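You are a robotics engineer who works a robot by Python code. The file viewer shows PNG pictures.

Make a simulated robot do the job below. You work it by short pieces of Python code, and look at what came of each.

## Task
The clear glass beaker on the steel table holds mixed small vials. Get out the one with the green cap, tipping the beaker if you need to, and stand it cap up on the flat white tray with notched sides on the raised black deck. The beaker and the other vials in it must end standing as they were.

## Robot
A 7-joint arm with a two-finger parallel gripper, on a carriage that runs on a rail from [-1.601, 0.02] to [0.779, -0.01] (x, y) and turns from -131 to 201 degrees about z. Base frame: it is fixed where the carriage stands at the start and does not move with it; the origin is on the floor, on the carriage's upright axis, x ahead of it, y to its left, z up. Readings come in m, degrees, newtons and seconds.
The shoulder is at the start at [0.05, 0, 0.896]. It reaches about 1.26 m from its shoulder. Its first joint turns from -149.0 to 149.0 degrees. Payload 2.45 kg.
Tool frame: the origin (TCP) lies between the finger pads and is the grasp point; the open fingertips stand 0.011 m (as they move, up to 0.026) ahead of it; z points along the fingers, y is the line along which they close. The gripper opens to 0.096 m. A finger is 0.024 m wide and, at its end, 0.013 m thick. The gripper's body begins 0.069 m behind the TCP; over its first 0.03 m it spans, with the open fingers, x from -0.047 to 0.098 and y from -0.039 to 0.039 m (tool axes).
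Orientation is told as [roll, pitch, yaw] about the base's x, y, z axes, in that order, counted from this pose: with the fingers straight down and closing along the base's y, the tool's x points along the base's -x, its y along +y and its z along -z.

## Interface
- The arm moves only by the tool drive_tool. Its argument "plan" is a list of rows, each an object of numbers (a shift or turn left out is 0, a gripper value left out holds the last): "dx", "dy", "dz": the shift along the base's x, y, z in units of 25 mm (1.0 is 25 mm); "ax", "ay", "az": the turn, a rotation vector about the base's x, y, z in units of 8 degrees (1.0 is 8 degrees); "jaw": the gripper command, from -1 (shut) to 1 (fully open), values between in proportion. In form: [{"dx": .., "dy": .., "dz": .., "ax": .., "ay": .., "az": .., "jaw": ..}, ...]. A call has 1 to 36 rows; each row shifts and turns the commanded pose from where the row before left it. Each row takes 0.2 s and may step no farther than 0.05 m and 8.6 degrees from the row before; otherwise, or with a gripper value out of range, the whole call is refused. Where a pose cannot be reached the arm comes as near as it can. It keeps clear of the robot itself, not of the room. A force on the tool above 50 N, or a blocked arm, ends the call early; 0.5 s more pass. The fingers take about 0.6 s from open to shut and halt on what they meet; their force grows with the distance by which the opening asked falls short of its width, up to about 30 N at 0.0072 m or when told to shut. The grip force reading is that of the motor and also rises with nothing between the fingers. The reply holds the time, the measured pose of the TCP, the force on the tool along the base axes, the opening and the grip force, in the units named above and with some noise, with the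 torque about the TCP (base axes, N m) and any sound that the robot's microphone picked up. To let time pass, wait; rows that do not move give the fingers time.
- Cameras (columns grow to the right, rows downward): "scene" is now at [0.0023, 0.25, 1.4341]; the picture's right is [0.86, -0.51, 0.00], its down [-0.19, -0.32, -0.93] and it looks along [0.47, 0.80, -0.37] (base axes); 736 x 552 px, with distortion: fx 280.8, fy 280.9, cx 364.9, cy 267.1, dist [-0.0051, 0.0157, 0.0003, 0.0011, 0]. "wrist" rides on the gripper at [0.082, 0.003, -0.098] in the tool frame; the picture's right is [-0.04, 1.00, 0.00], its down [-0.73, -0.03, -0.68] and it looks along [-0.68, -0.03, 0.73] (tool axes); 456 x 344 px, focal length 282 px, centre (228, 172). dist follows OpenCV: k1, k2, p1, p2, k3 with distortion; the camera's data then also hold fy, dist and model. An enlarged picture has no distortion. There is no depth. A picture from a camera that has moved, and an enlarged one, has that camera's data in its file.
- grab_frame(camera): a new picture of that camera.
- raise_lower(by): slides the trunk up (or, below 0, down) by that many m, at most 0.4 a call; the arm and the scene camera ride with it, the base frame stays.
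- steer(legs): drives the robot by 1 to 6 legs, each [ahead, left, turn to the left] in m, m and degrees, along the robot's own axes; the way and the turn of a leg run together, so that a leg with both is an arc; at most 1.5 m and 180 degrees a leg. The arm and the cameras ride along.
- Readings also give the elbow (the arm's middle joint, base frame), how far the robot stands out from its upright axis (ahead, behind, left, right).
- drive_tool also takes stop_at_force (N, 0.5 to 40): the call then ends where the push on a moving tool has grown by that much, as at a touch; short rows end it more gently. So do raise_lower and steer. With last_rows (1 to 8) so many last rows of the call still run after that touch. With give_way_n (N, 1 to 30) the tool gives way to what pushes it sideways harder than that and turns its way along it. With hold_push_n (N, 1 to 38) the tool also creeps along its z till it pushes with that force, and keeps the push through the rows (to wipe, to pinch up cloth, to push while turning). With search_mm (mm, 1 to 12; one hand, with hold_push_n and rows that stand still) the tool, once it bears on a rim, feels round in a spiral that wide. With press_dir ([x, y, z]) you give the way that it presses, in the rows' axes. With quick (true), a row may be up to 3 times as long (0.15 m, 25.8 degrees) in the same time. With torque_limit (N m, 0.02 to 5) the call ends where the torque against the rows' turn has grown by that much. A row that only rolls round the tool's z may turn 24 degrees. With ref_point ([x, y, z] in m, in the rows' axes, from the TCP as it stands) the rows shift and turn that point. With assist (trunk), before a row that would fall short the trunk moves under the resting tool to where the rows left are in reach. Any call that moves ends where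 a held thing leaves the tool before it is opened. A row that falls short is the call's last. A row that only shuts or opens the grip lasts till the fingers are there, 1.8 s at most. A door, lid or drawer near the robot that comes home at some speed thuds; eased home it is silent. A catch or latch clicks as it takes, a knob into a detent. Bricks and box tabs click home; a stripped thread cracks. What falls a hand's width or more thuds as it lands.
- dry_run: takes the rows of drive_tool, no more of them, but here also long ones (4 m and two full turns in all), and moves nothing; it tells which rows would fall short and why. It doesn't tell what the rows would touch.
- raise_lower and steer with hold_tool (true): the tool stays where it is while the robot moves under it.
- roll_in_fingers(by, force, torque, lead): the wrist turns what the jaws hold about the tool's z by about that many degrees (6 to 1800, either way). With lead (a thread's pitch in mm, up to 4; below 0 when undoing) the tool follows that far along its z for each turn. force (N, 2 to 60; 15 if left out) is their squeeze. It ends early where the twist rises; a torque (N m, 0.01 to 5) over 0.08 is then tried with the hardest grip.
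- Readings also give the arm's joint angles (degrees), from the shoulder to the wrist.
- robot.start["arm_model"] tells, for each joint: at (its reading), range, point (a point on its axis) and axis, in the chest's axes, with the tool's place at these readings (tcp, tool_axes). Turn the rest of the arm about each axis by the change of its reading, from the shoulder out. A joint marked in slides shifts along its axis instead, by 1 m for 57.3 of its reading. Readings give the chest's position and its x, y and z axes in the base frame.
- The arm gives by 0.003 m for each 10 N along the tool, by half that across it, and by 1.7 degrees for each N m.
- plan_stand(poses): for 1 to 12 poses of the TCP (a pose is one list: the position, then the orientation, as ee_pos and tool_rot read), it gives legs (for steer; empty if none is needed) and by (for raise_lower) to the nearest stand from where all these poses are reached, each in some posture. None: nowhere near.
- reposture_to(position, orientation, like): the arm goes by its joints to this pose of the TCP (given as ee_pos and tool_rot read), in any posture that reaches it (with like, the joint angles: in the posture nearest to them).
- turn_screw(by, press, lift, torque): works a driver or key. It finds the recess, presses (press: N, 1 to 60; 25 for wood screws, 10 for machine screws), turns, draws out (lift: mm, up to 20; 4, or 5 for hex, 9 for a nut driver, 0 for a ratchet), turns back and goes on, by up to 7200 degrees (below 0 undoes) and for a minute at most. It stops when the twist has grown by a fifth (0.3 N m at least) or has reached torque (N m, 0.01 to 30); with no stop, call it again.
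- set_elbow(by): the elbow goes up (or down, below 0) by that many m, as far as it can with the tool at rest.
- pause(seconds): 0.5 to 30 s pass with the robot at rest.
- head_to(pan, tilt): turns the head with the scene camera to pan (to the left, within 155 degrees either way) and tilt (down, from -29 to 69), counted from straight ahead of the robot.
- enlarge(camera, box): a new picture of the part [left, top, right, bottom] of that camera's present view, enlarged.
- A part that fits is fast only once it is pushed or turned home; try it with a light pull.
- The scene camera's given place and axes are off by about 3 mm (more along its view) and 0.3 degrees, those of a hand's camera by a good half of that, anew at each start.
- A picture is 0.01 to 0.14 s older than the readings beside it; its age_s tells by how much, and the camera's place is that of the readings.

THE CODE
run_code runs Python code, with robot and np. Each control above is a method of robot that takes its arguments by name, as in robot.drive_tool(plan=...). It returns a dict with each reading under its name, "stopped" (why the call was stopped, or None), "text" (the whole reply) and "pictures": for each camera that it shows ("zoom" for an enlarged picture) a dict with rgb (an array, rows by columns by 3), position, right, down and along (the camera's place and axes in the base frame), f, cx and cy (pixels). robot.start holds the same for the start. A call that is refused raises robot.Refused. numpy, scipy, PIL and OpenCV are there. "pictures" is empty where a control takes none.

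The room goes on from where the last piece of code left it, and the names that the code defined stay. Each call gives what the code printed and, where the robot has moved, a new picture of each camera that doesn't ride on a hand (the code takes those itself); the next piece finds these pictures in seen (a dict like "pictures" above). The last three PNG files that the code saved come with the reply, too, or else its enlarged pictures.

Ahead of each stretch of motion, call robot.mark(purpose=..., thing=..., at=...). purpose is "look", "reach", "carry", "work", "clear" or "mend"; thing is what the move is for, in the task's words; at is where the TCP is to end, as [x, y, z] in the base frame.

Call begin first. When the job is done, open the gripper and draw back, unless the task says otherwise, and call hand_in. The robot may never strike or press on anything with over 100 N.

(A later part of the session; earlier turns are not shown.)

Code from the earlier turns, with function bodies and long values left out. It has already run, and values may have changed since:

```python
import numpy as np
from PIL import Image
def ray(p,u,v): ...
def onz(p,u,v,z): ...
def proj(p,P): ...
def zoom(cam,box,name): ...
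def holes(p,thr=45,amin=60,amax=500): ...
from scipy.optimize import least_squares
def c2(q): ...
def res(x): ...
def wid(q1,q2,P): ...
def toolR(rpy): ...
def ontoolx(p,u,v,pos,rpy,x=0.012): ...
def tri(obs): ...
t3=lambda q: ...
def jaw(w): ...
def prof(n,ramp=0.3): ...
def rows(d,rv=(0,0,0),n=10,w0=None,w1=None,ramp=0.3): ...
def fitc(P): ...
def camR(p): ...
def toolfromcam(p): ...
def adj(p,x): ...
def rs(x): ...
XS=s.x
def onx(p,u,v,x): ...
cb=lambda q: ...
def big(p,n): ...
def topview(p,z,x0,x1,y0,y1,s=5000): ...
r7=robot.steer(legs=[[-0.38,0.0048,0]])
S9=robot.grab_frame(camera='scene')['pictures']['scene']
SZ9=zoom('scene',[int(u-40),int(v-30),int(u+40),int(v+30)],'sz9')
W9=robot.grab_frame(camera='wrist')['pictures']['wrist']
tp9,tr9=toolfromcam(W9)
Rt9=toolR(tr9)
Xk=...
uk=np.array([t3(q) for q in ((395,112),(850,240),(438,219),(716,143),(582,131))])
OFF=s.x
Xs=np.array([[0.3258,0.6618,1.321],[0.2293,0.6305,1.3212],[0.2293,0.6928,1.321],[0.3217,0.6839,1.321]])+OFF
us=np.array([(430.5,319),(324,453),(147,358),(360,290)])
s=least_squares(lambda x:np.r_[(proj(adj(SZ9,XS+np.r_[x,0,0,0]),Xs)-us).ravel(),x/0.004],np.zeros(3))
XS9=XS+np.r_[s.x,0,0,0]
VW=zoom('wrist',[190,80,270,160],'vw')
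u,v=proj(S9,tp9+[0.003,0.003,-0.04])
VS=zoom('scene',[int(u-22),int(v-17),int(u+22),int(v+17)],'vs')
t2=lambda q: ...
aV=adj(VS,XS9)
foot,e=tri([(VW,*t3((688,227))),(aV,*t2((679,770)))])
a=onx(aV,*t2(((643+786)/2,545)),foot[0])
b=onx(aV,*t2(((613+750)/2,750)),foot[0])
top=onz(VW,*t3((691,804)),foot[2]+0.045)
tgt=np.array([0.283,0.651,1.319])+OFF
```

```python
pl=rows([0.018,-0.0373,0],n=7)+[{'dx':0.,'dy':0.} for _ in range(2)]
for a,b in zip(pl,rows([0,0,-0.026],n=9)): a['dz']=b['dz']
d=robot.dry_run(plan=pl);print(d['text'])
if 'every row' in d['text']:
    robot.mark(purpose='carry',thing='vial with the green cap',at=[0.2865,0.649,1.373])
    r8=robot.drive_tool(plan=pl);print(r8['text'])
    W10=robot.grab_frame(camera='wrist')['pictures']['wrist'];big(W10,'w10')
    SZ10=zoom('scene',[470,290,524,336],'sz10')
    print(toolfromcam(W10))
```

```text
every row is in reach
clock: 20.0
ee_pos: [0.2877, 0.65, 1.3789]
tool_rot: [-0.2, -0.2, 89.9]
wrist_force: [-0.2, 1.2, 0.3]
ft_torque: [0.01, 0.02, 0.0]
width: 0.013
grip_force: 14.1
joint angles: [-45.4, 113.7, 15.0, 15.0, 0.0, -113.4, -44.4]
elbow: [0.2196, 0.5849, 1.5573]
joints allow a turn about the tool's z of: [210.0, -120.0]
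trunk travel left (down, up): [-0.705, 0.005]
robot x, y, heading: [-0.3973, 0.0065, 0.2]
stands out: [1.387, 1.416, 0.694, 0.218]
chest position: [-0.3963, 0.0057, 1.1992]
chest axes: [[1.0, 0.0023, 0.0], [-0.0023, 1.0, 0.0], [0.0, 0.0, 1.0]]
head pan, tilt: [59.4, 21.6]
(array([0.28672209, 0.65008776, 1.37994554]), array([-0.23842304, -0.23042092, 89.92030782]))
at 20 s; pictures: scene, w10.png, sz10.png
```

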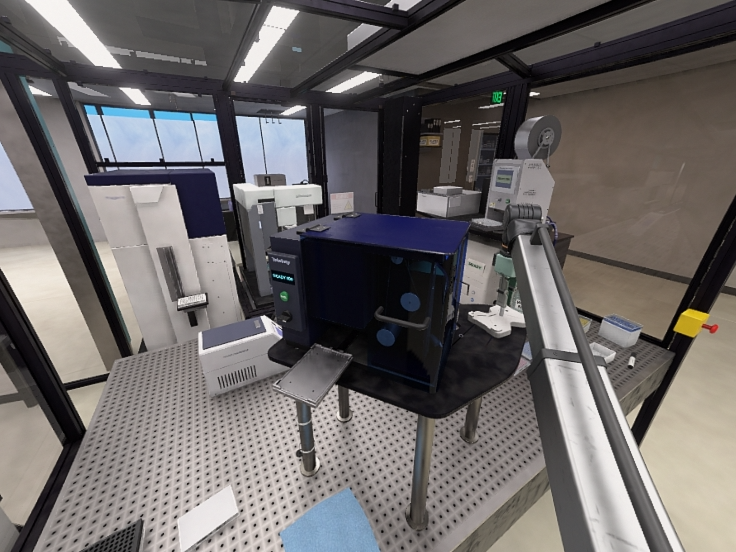

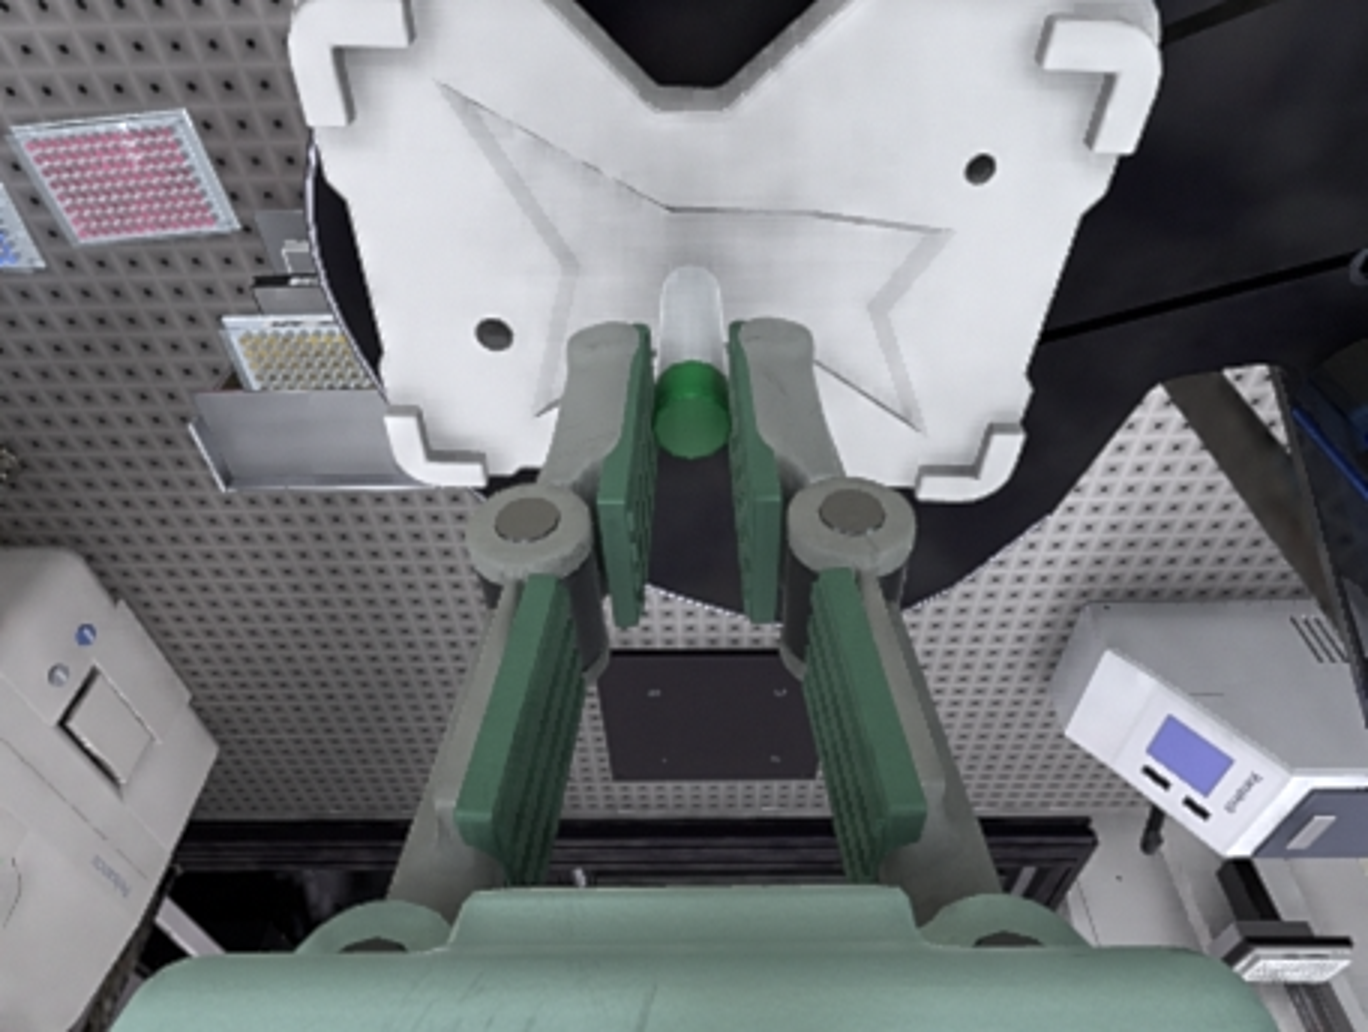

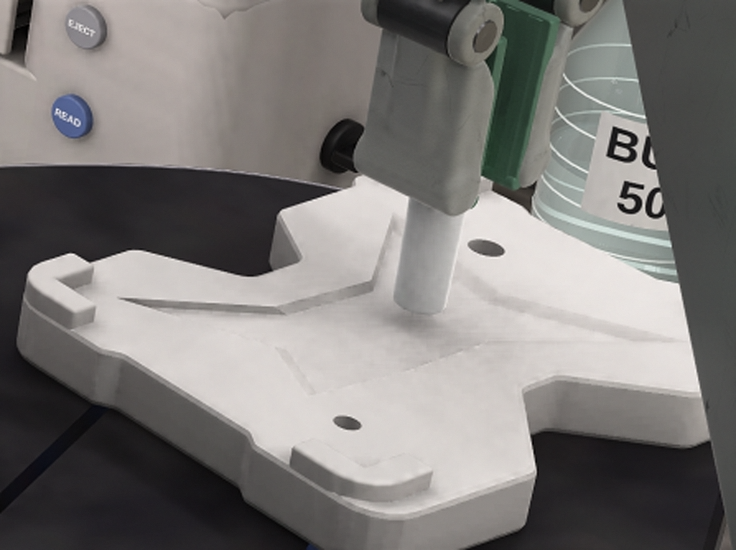

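```python
r9=robot.drive_tool(plan=[{'dz':-0.0008/0.025} for _ in range(13)],stop_at_force=2.0);print(r9['text'])
VW2=zoom('wrist',[170,55,290,165],'vw2');big(VW2,'vw2')
SZ11=zoom('scene',[470,290,524,336],'sz11')
print(toolfromcam(VW2))
```

```text
clock: 21.9
ee_pos: [0.2863, 0.6486, 1.3755]
tool_rot: [-0.2, -0.2, 89.9]
wrist_force: [0.6, -0.2, 0.7]
ft_torque: [-0.01, 0.01, 0.0]
width: 0.013
grip_force: 14.0
joint angles: [-45.4, 113.6, 15.0, 15.0, 0.0, -113.3, -44.4]
elbow: [0.2211, 0.5838, 1.5527]
joints allow a turn about the tool's z of: [210.0, -120.0]
trunk travel left (down, up): [-0.705, 0.005]
robot x, y, heading: [-0.3973, 0.0065, 0.2]
stands out: [1.387, 1.416, 0.694, 0.218]
chest position: [-0.3963, 0.0057, 1.1992]
chest axes: [[1.0, 0.0024, 0.0], [-0.0024, 1.0, 0.0], [0.0, 0.0, 1.0]]
head pan, tilt: [59.4, 21.6]
stopped in row 7: the force on the tool changed by as much as was asked; the commanded pose now lies on the row's line, as far along as the tool got
(array([0.28497499, 0.6494417 , 1.37629726]), array([-0.10477805, -0.20269725, 89.93330641]))
at 22 s; pictures: scene, vw2.png, sz11.png
```

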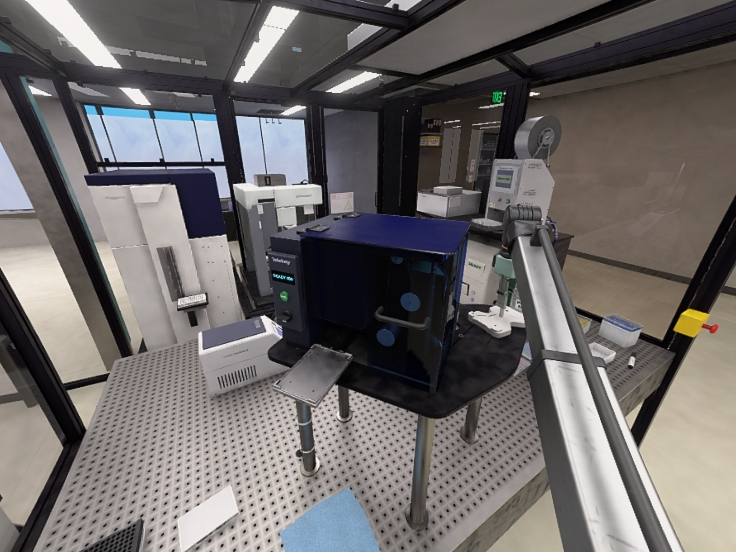

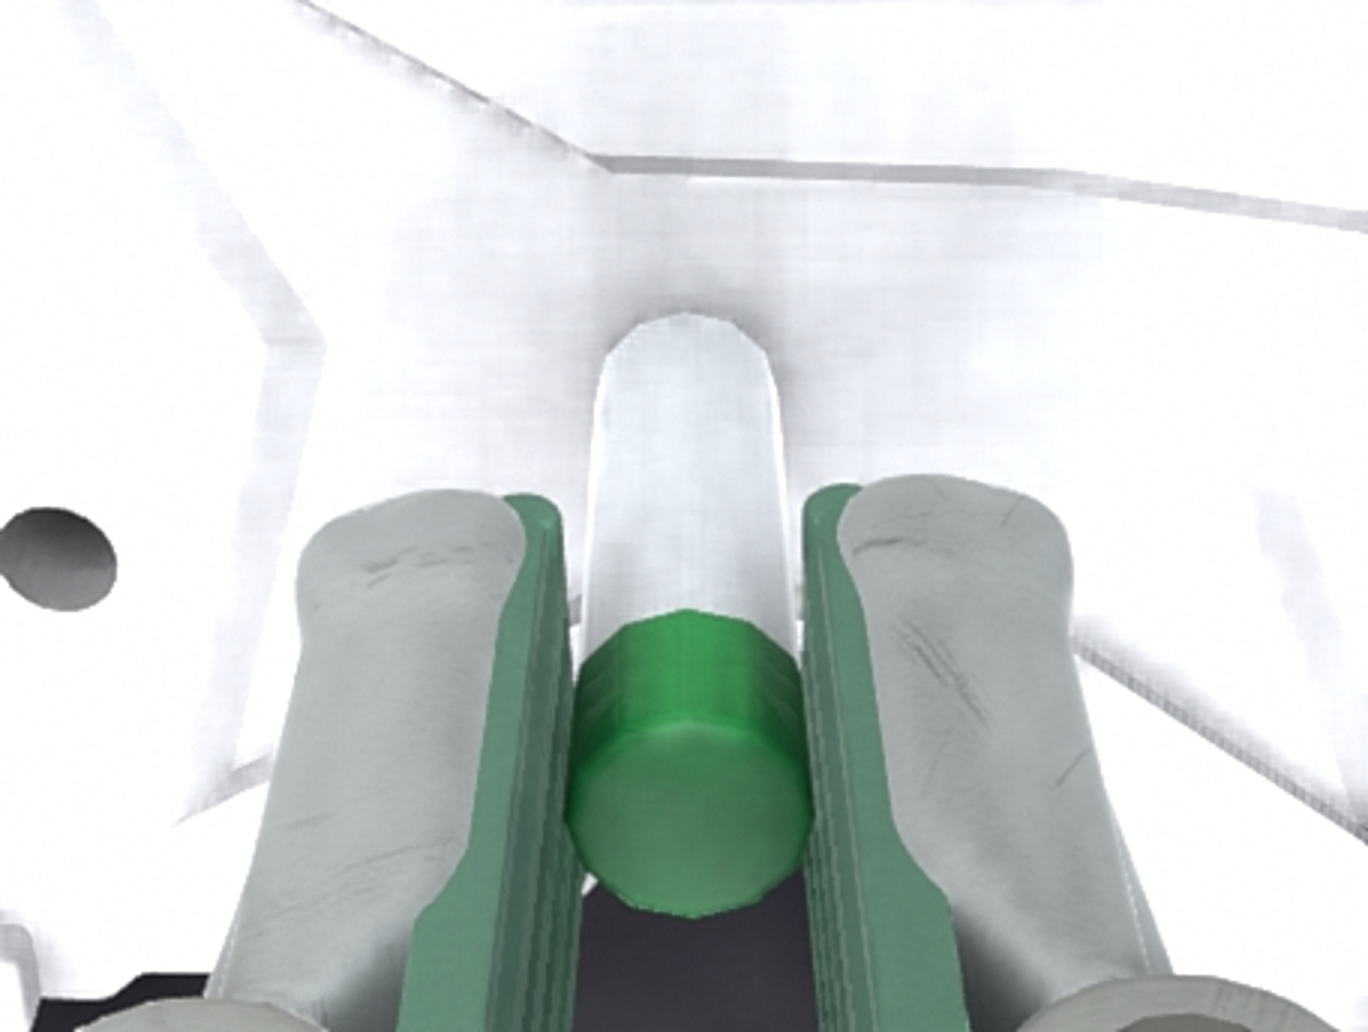

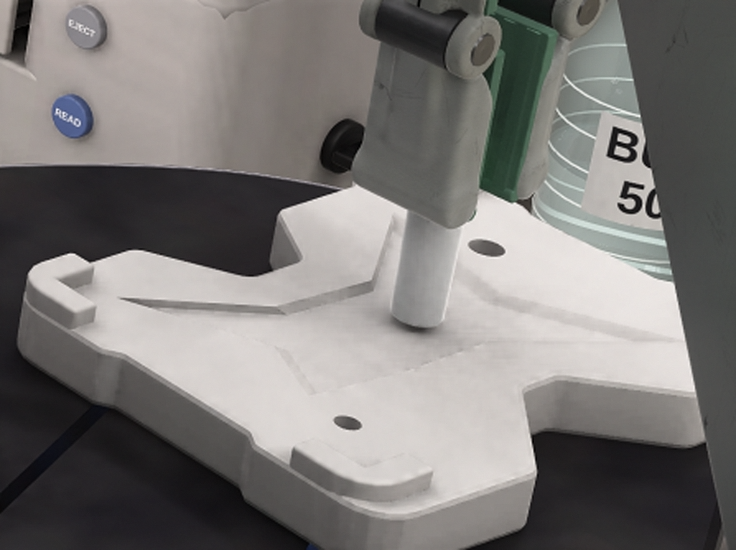

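```python
rp=robot.pause(seconds=0.6);print(rp['text'])
W11=robot.grab_frame(camera='wrist')['pictures']['wrist']
VS2=zoom('scene',[488,304,514,324],'vs2')
Xs=np.array([[0.3258,0.6618,1.321],[0.2293,0.6305,1.3212],[0.2293,0.6928,1.321]]);us=np.array([(486,248),(347,423),(119,298)])
s=least_squares(lambda x:np.r_[(proj(adj(SZ11,XS+np.r_[x,0,0,0]),Xs)-us).ravel(),x/0.004],np.zeros(3));aS=adj(SZ11,XS+np.r_[s.x,0,0,0]);print(np.round(s.fun,1))
Xk=np.array([[0.3258,0.6618,1.321],[0.3217,0.6839,1.321],[0.2866,0.6355,1.321],[0.2561,0.6379,1.321]]);uk=np.array([t3(q) for q in ((57,559),(172,826),(590,154),(1065,170))])
s=least_squares(lambda x:(proj(adj(VW2,np.r_[x,0,0,0]),Xk)-uk).ravel(),np.zeros(3));aW=adj(VW2,np.r_[s.x,0,0,0]);print(s.x,np.round(s.fun,1))
print(tri([(aW,*t3((688,400))),(aS,417.5,314.5)]))
```

```text
clock: 22.5
ee_pos: [0.2863, 0.6486, 1.3755]
tool_rot: [-0.2, -0.2, 89.9]
wrist_force: [0.6, 0.6, 0.3]
mean force: [0.2, 0.09, 0.76]
ft_torque: [-0.01, 0.0, -0.01]
width: 0.013
grip_force: 14.6
joint angles: [-45.4, 113.6, 15.0, 15.0, 0.0, -113.3, -44.4]
elbow: [0.2211, 0.5838, 1.5527]
trunk travel left (down, up): [-0.705, 0.005]
robot x, y, heading: [-0.3973, 0.0065, 0.2]
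stands out: [1.387, 1.416, 0.694, 0.219]
chest position: [-0.3963, 0.0057, 1.1992]
chest axes: [[1.0, 0.0024, 0.0], [-0.0024, 1.0, 0.0], [0.0, 0.0, 1.0]]
head pan, tilt: [59.4, 21.6]
[-0.5 -0.   1.  -0.4 -0.7  0.5 -0.3  0.3  0.2]
[-0.00280734 -0.00117556  0.00797424] [-2.  -2.  -2.8 -6.3 -0.1  3.2  4.2  3.9]
(array([0.28113605, 0.65022136, 1.32294119]), [np.float64(0.0005915988250830028), np.float64(0.0005915988250831467)])
at 22 s; pictures: scene, vs2.png
```

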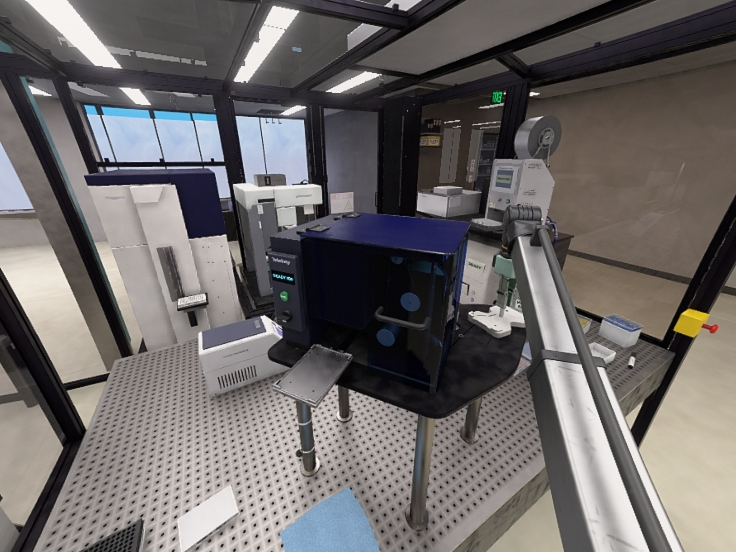

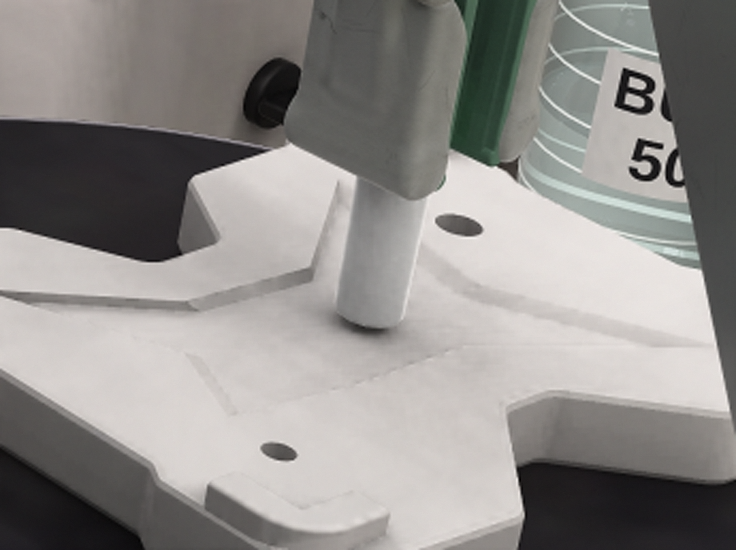

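```python
robot.mark(purpose='clear',thing='vial with the green cap',at=[0.2863,0.6486,1.3755])
r10=robot.drive_tool(plan=[{'jaw':jaw(0.0145)},{'jaw':jaw(0.021)}]);print(r10['text'])
VW3=zoom('wrist',[170,55,290,165],'vw3');big(VW3,'vw3')
VS3=zoom('scene',[488,304,514,324],'vs3')
```

```text
clock: 23.2
ee_pos: [0.2864, 0.6486, 1.3755]
tool_rot: [-0.2, -0.2, 89.9]
wrist_force: [0.3, -0.2, -0.3]
mean force: [-0.15, 0.16, -0.31]
ft_torque: [-0.03, -0.04, -0.03]
width: 0.0212
grip_force: 0.2
joint angles: [-45.4, 113.6, 15.0, 15.0, 0.0, -113.3, -44.4]
elbow: [0.2211, 0.5838, 1.5527]
joints allow a turn about the tool's z of: [210.0, -120.0]
trunk travel left (down, up): [-0.705, 0.005]
robot x, y, heading: [-0.3973, 0.0065, 0.2]
stands out: [1.387, 1.416, 0.694, 0.219]
chest position: [-0.3963, 0.0057, 1.1992]
chest axes: [[1.0, 0.0024, 0.0], [-0.0024, 1.0, 0.0], [0.0, 0.0, 1.0]]
head pan, tilt: [59.4, 21.6]
at 23 s; pictures: scene, vw3.png, vs3.png
```

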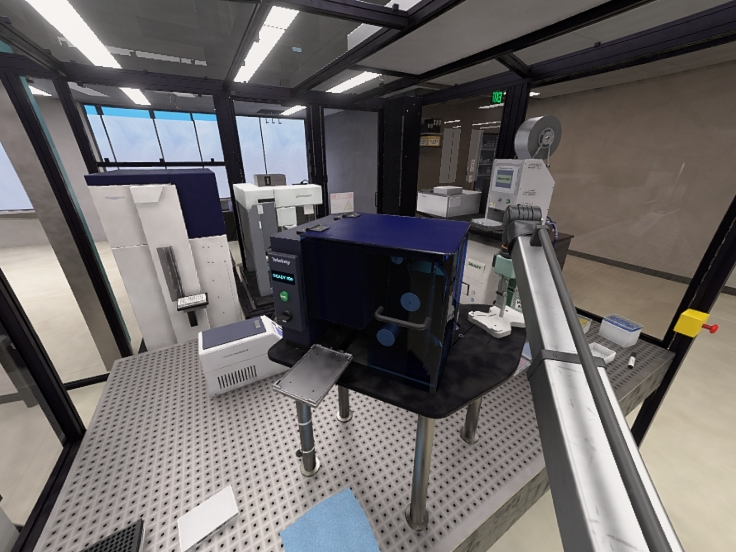

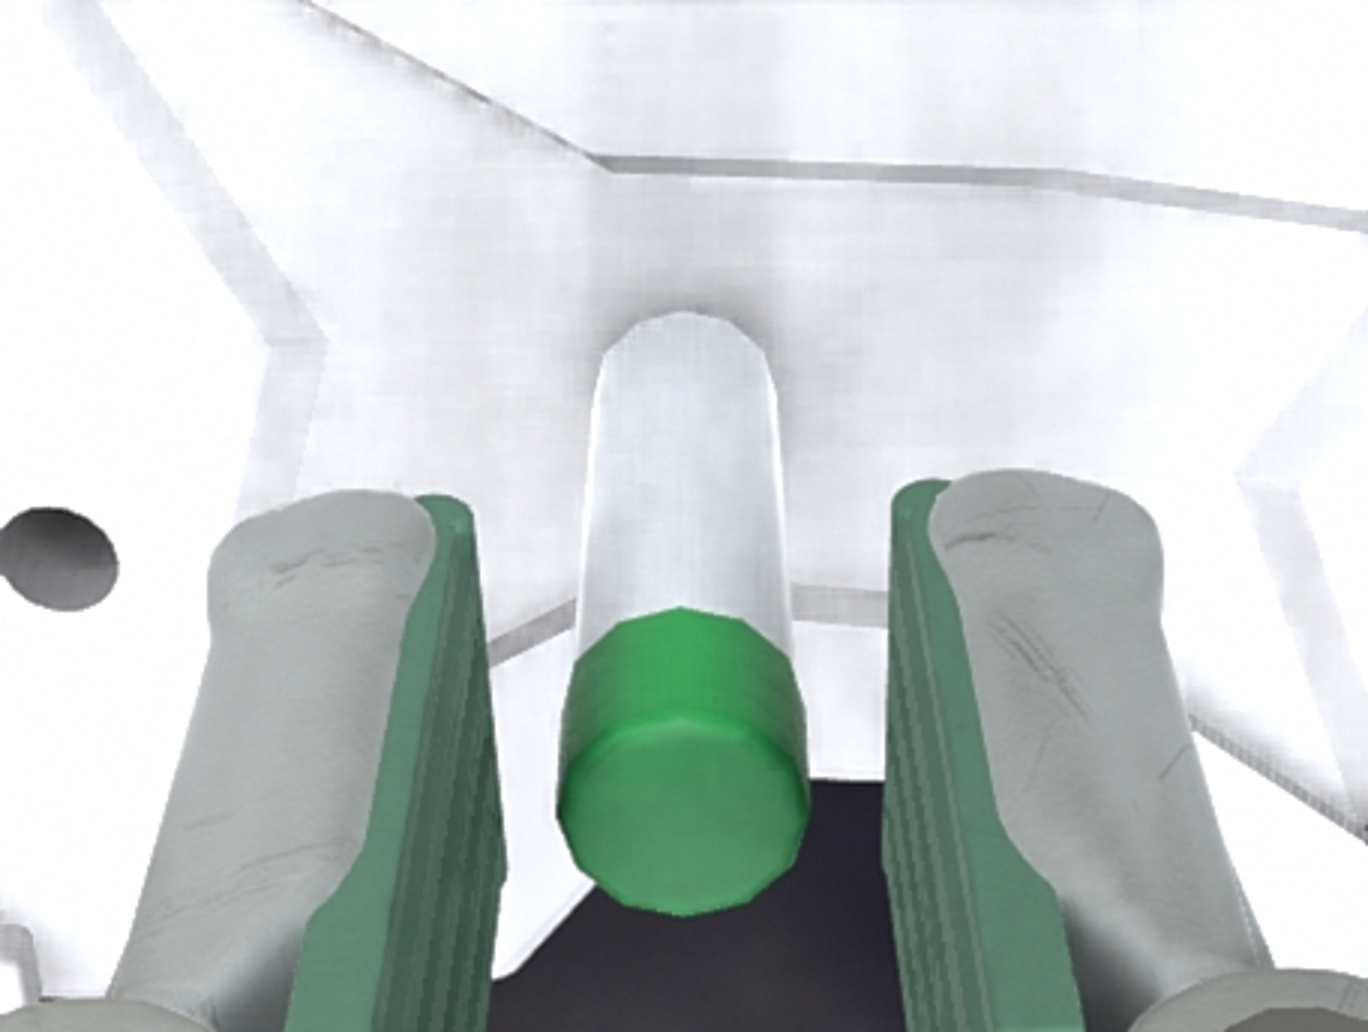

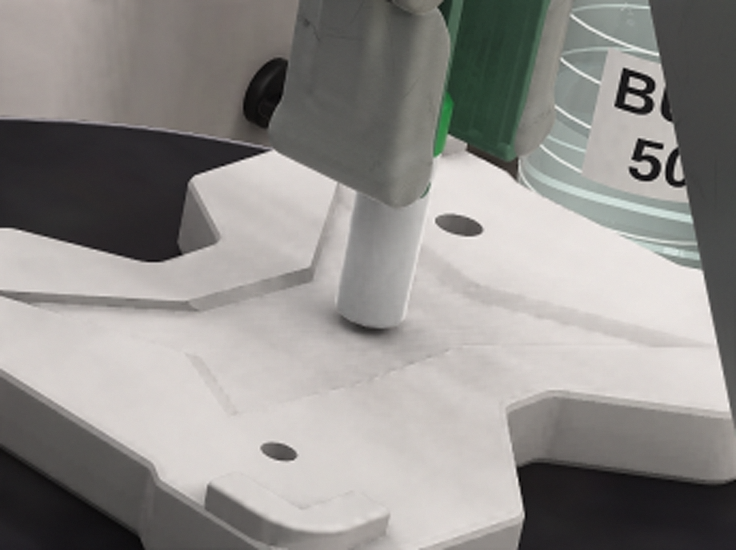

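```python
up=rows([0,0,0.026],n=4);side=rows([0.125,-0.139,0],n=8)
pl=[{'dx':0.,'dy':0.,'dz':0.} for _ in range(11)]
for i,r in enumerate(up): pl[i]['dz']=r['dz']
for i,r in enumerate(side): pl[i+3]['dx']=r['dx'];pl[i+3]['dy']=r['dy']
for i,wd in enumerate((0.045,0.07,0.096)): pl[i]['jaw']=float(min(1,jaw(wd)))
d=robot.dry_run(plan=pl);print(d['text'])
if 'every row' in d['text']:
    robot.mark(purpose='clear',thing='vial with the green cap',at=[0.411,0.51,1.4015])
    r11=robot.drive_tool(plan=pl);print(r11['text'])
    E1=zoom('scene',[465,285,529,340],'e1')
    W12=robot.grab_frame(camera='wrist')['pictures']['wrist'];big(W12,'w12')
    u,v=proj(W12,[0.665,0.611,0.91]);print(u,v)
    E2=zoom('wrist',[max(0,int(u-45)),max(0,int(v-35)),int(u+45),int(v+40)],'e2');big(E2,'e2')
```

```text
every row is in reach
clock: 25.9
ee_pos: [0.4116, 0.511, 1.4016]
tool_rot: [-0.1, -0.2, 89.9]
wrist_force: [-0.2, 0.6, 0.5]
ft_torque: [-0.01, -0.02, -0.02]
width: 0.0959
grip_force: 0.0
joint angles: [-33.5, 114.6, 15.5, 15.5, 0.1, -114.4, -56.2]
elbow: [0.3369, 0.4598, 1.5765]
joints allow a turn about the tool's z of: [220.0, -110.0]
trunk travel left (down, up): [-0.705, 0.005]
robot x, y, heading: [-0.3973, 0.0065, 0.2]
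stands out: [1.387, 1.416, 0.554, 0.219]
chest position: [-0.3962, 0.0057, 1.1992]
chest axes: [[1.0, 0.0024, 0.0], [-0.0024, 1.0, 0.0], [0.0, 0.0, 1.0]]
head pan, tilt: [59.4, 21.6]
102.01357374849977 42.33917677190374
at 26 s; pictures: scene, e1.png, w12.png, e2.png
```

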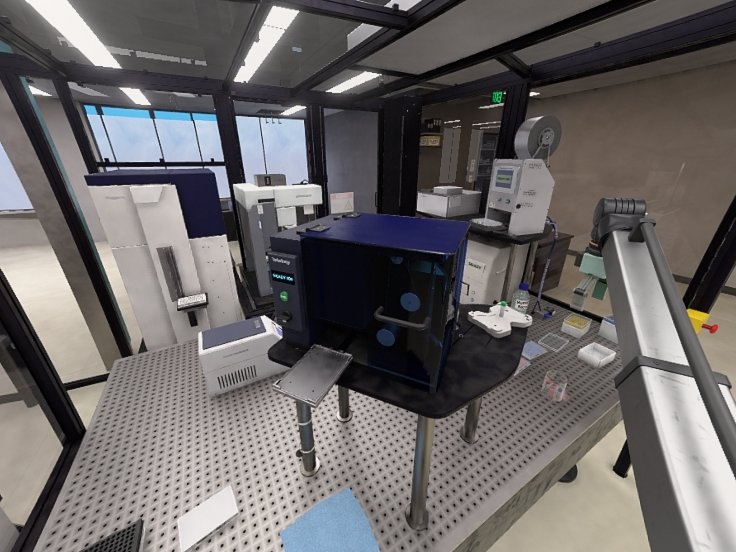

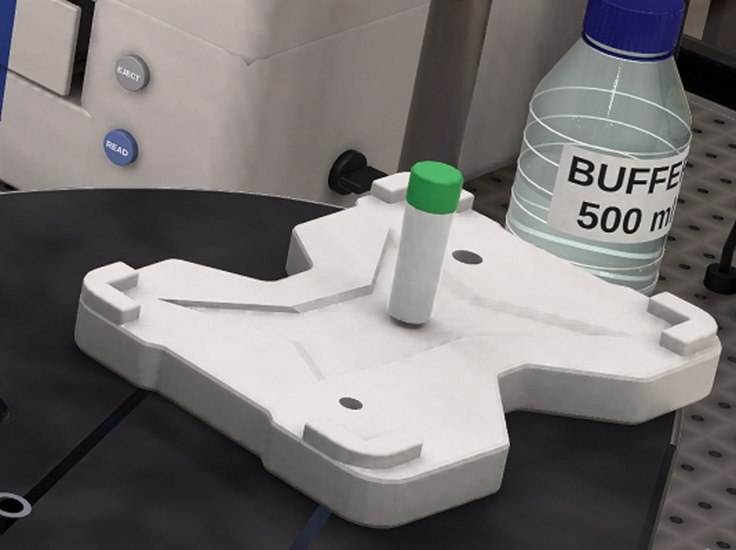

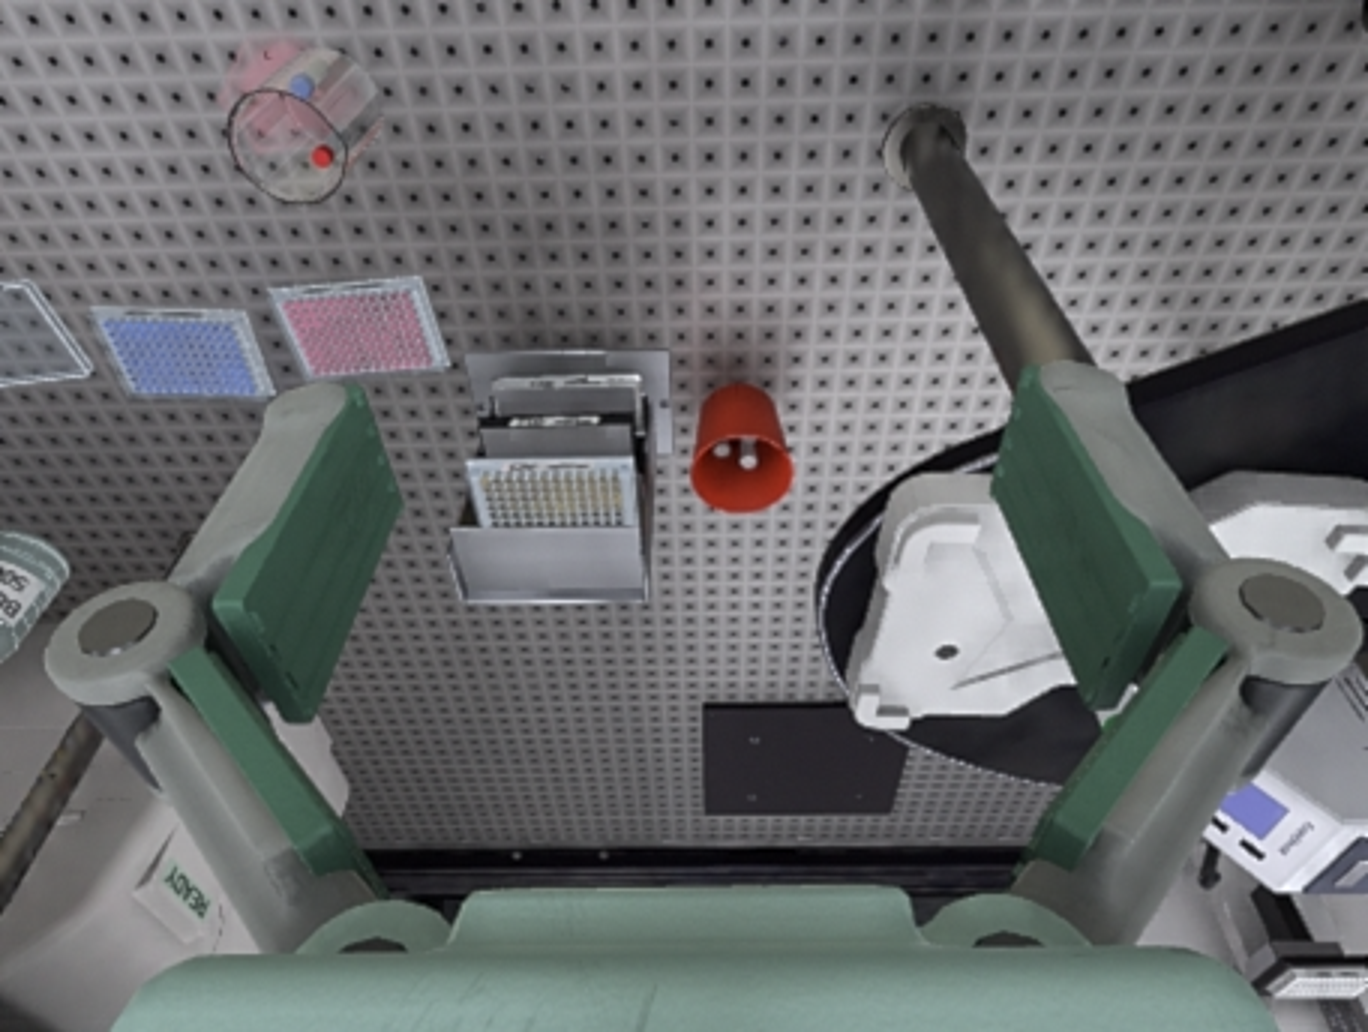

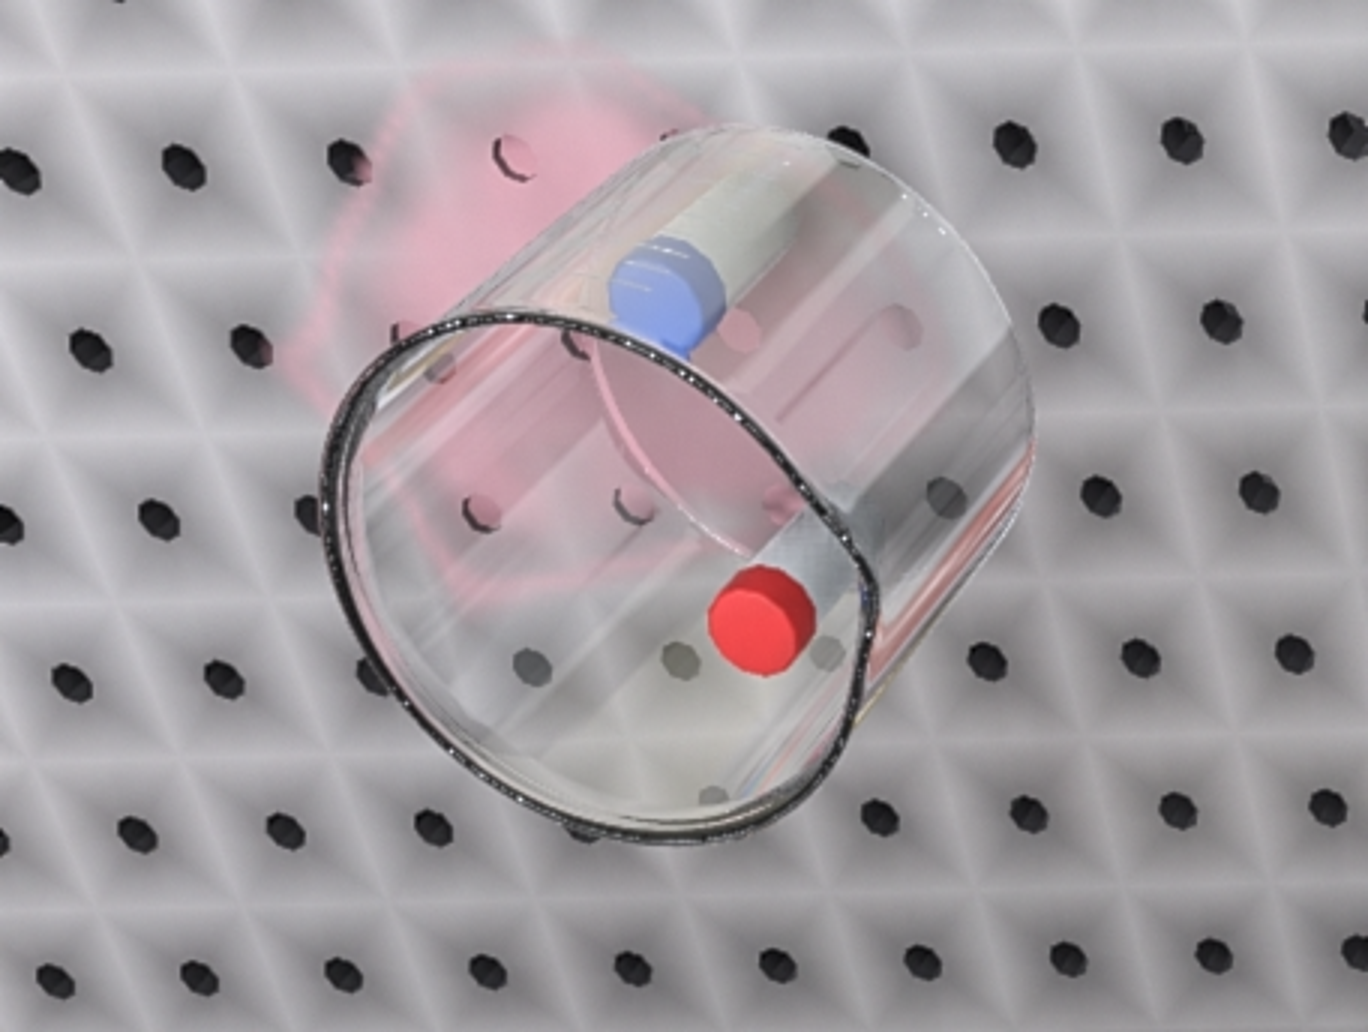

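```python
aE=adj(E1,XS)
f=onz(aE,410,313,1.321);t=onx(aE,437,172,f[0]);print(f,t,np.degrees(np.arctan2(t[1]-f[1],t[2]-f[2])))
E3=zoom('scene',[532,364,578,408],'e3')
```

```text
[0.28395379 0.64922784 1.321     ] [0.28395379 0.64966108 1.36607871] 0.5506333261892729
at 26 s; pictures: e3.png
```

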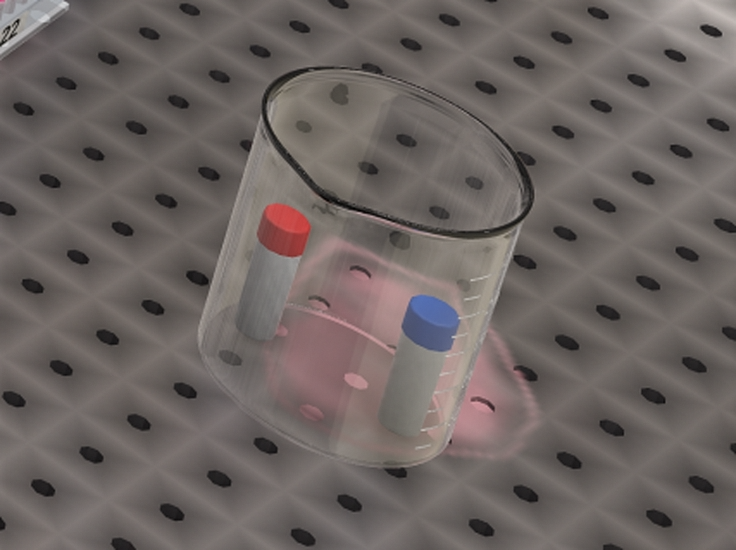

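Request:
hand_in()

```text
Handed in.
```

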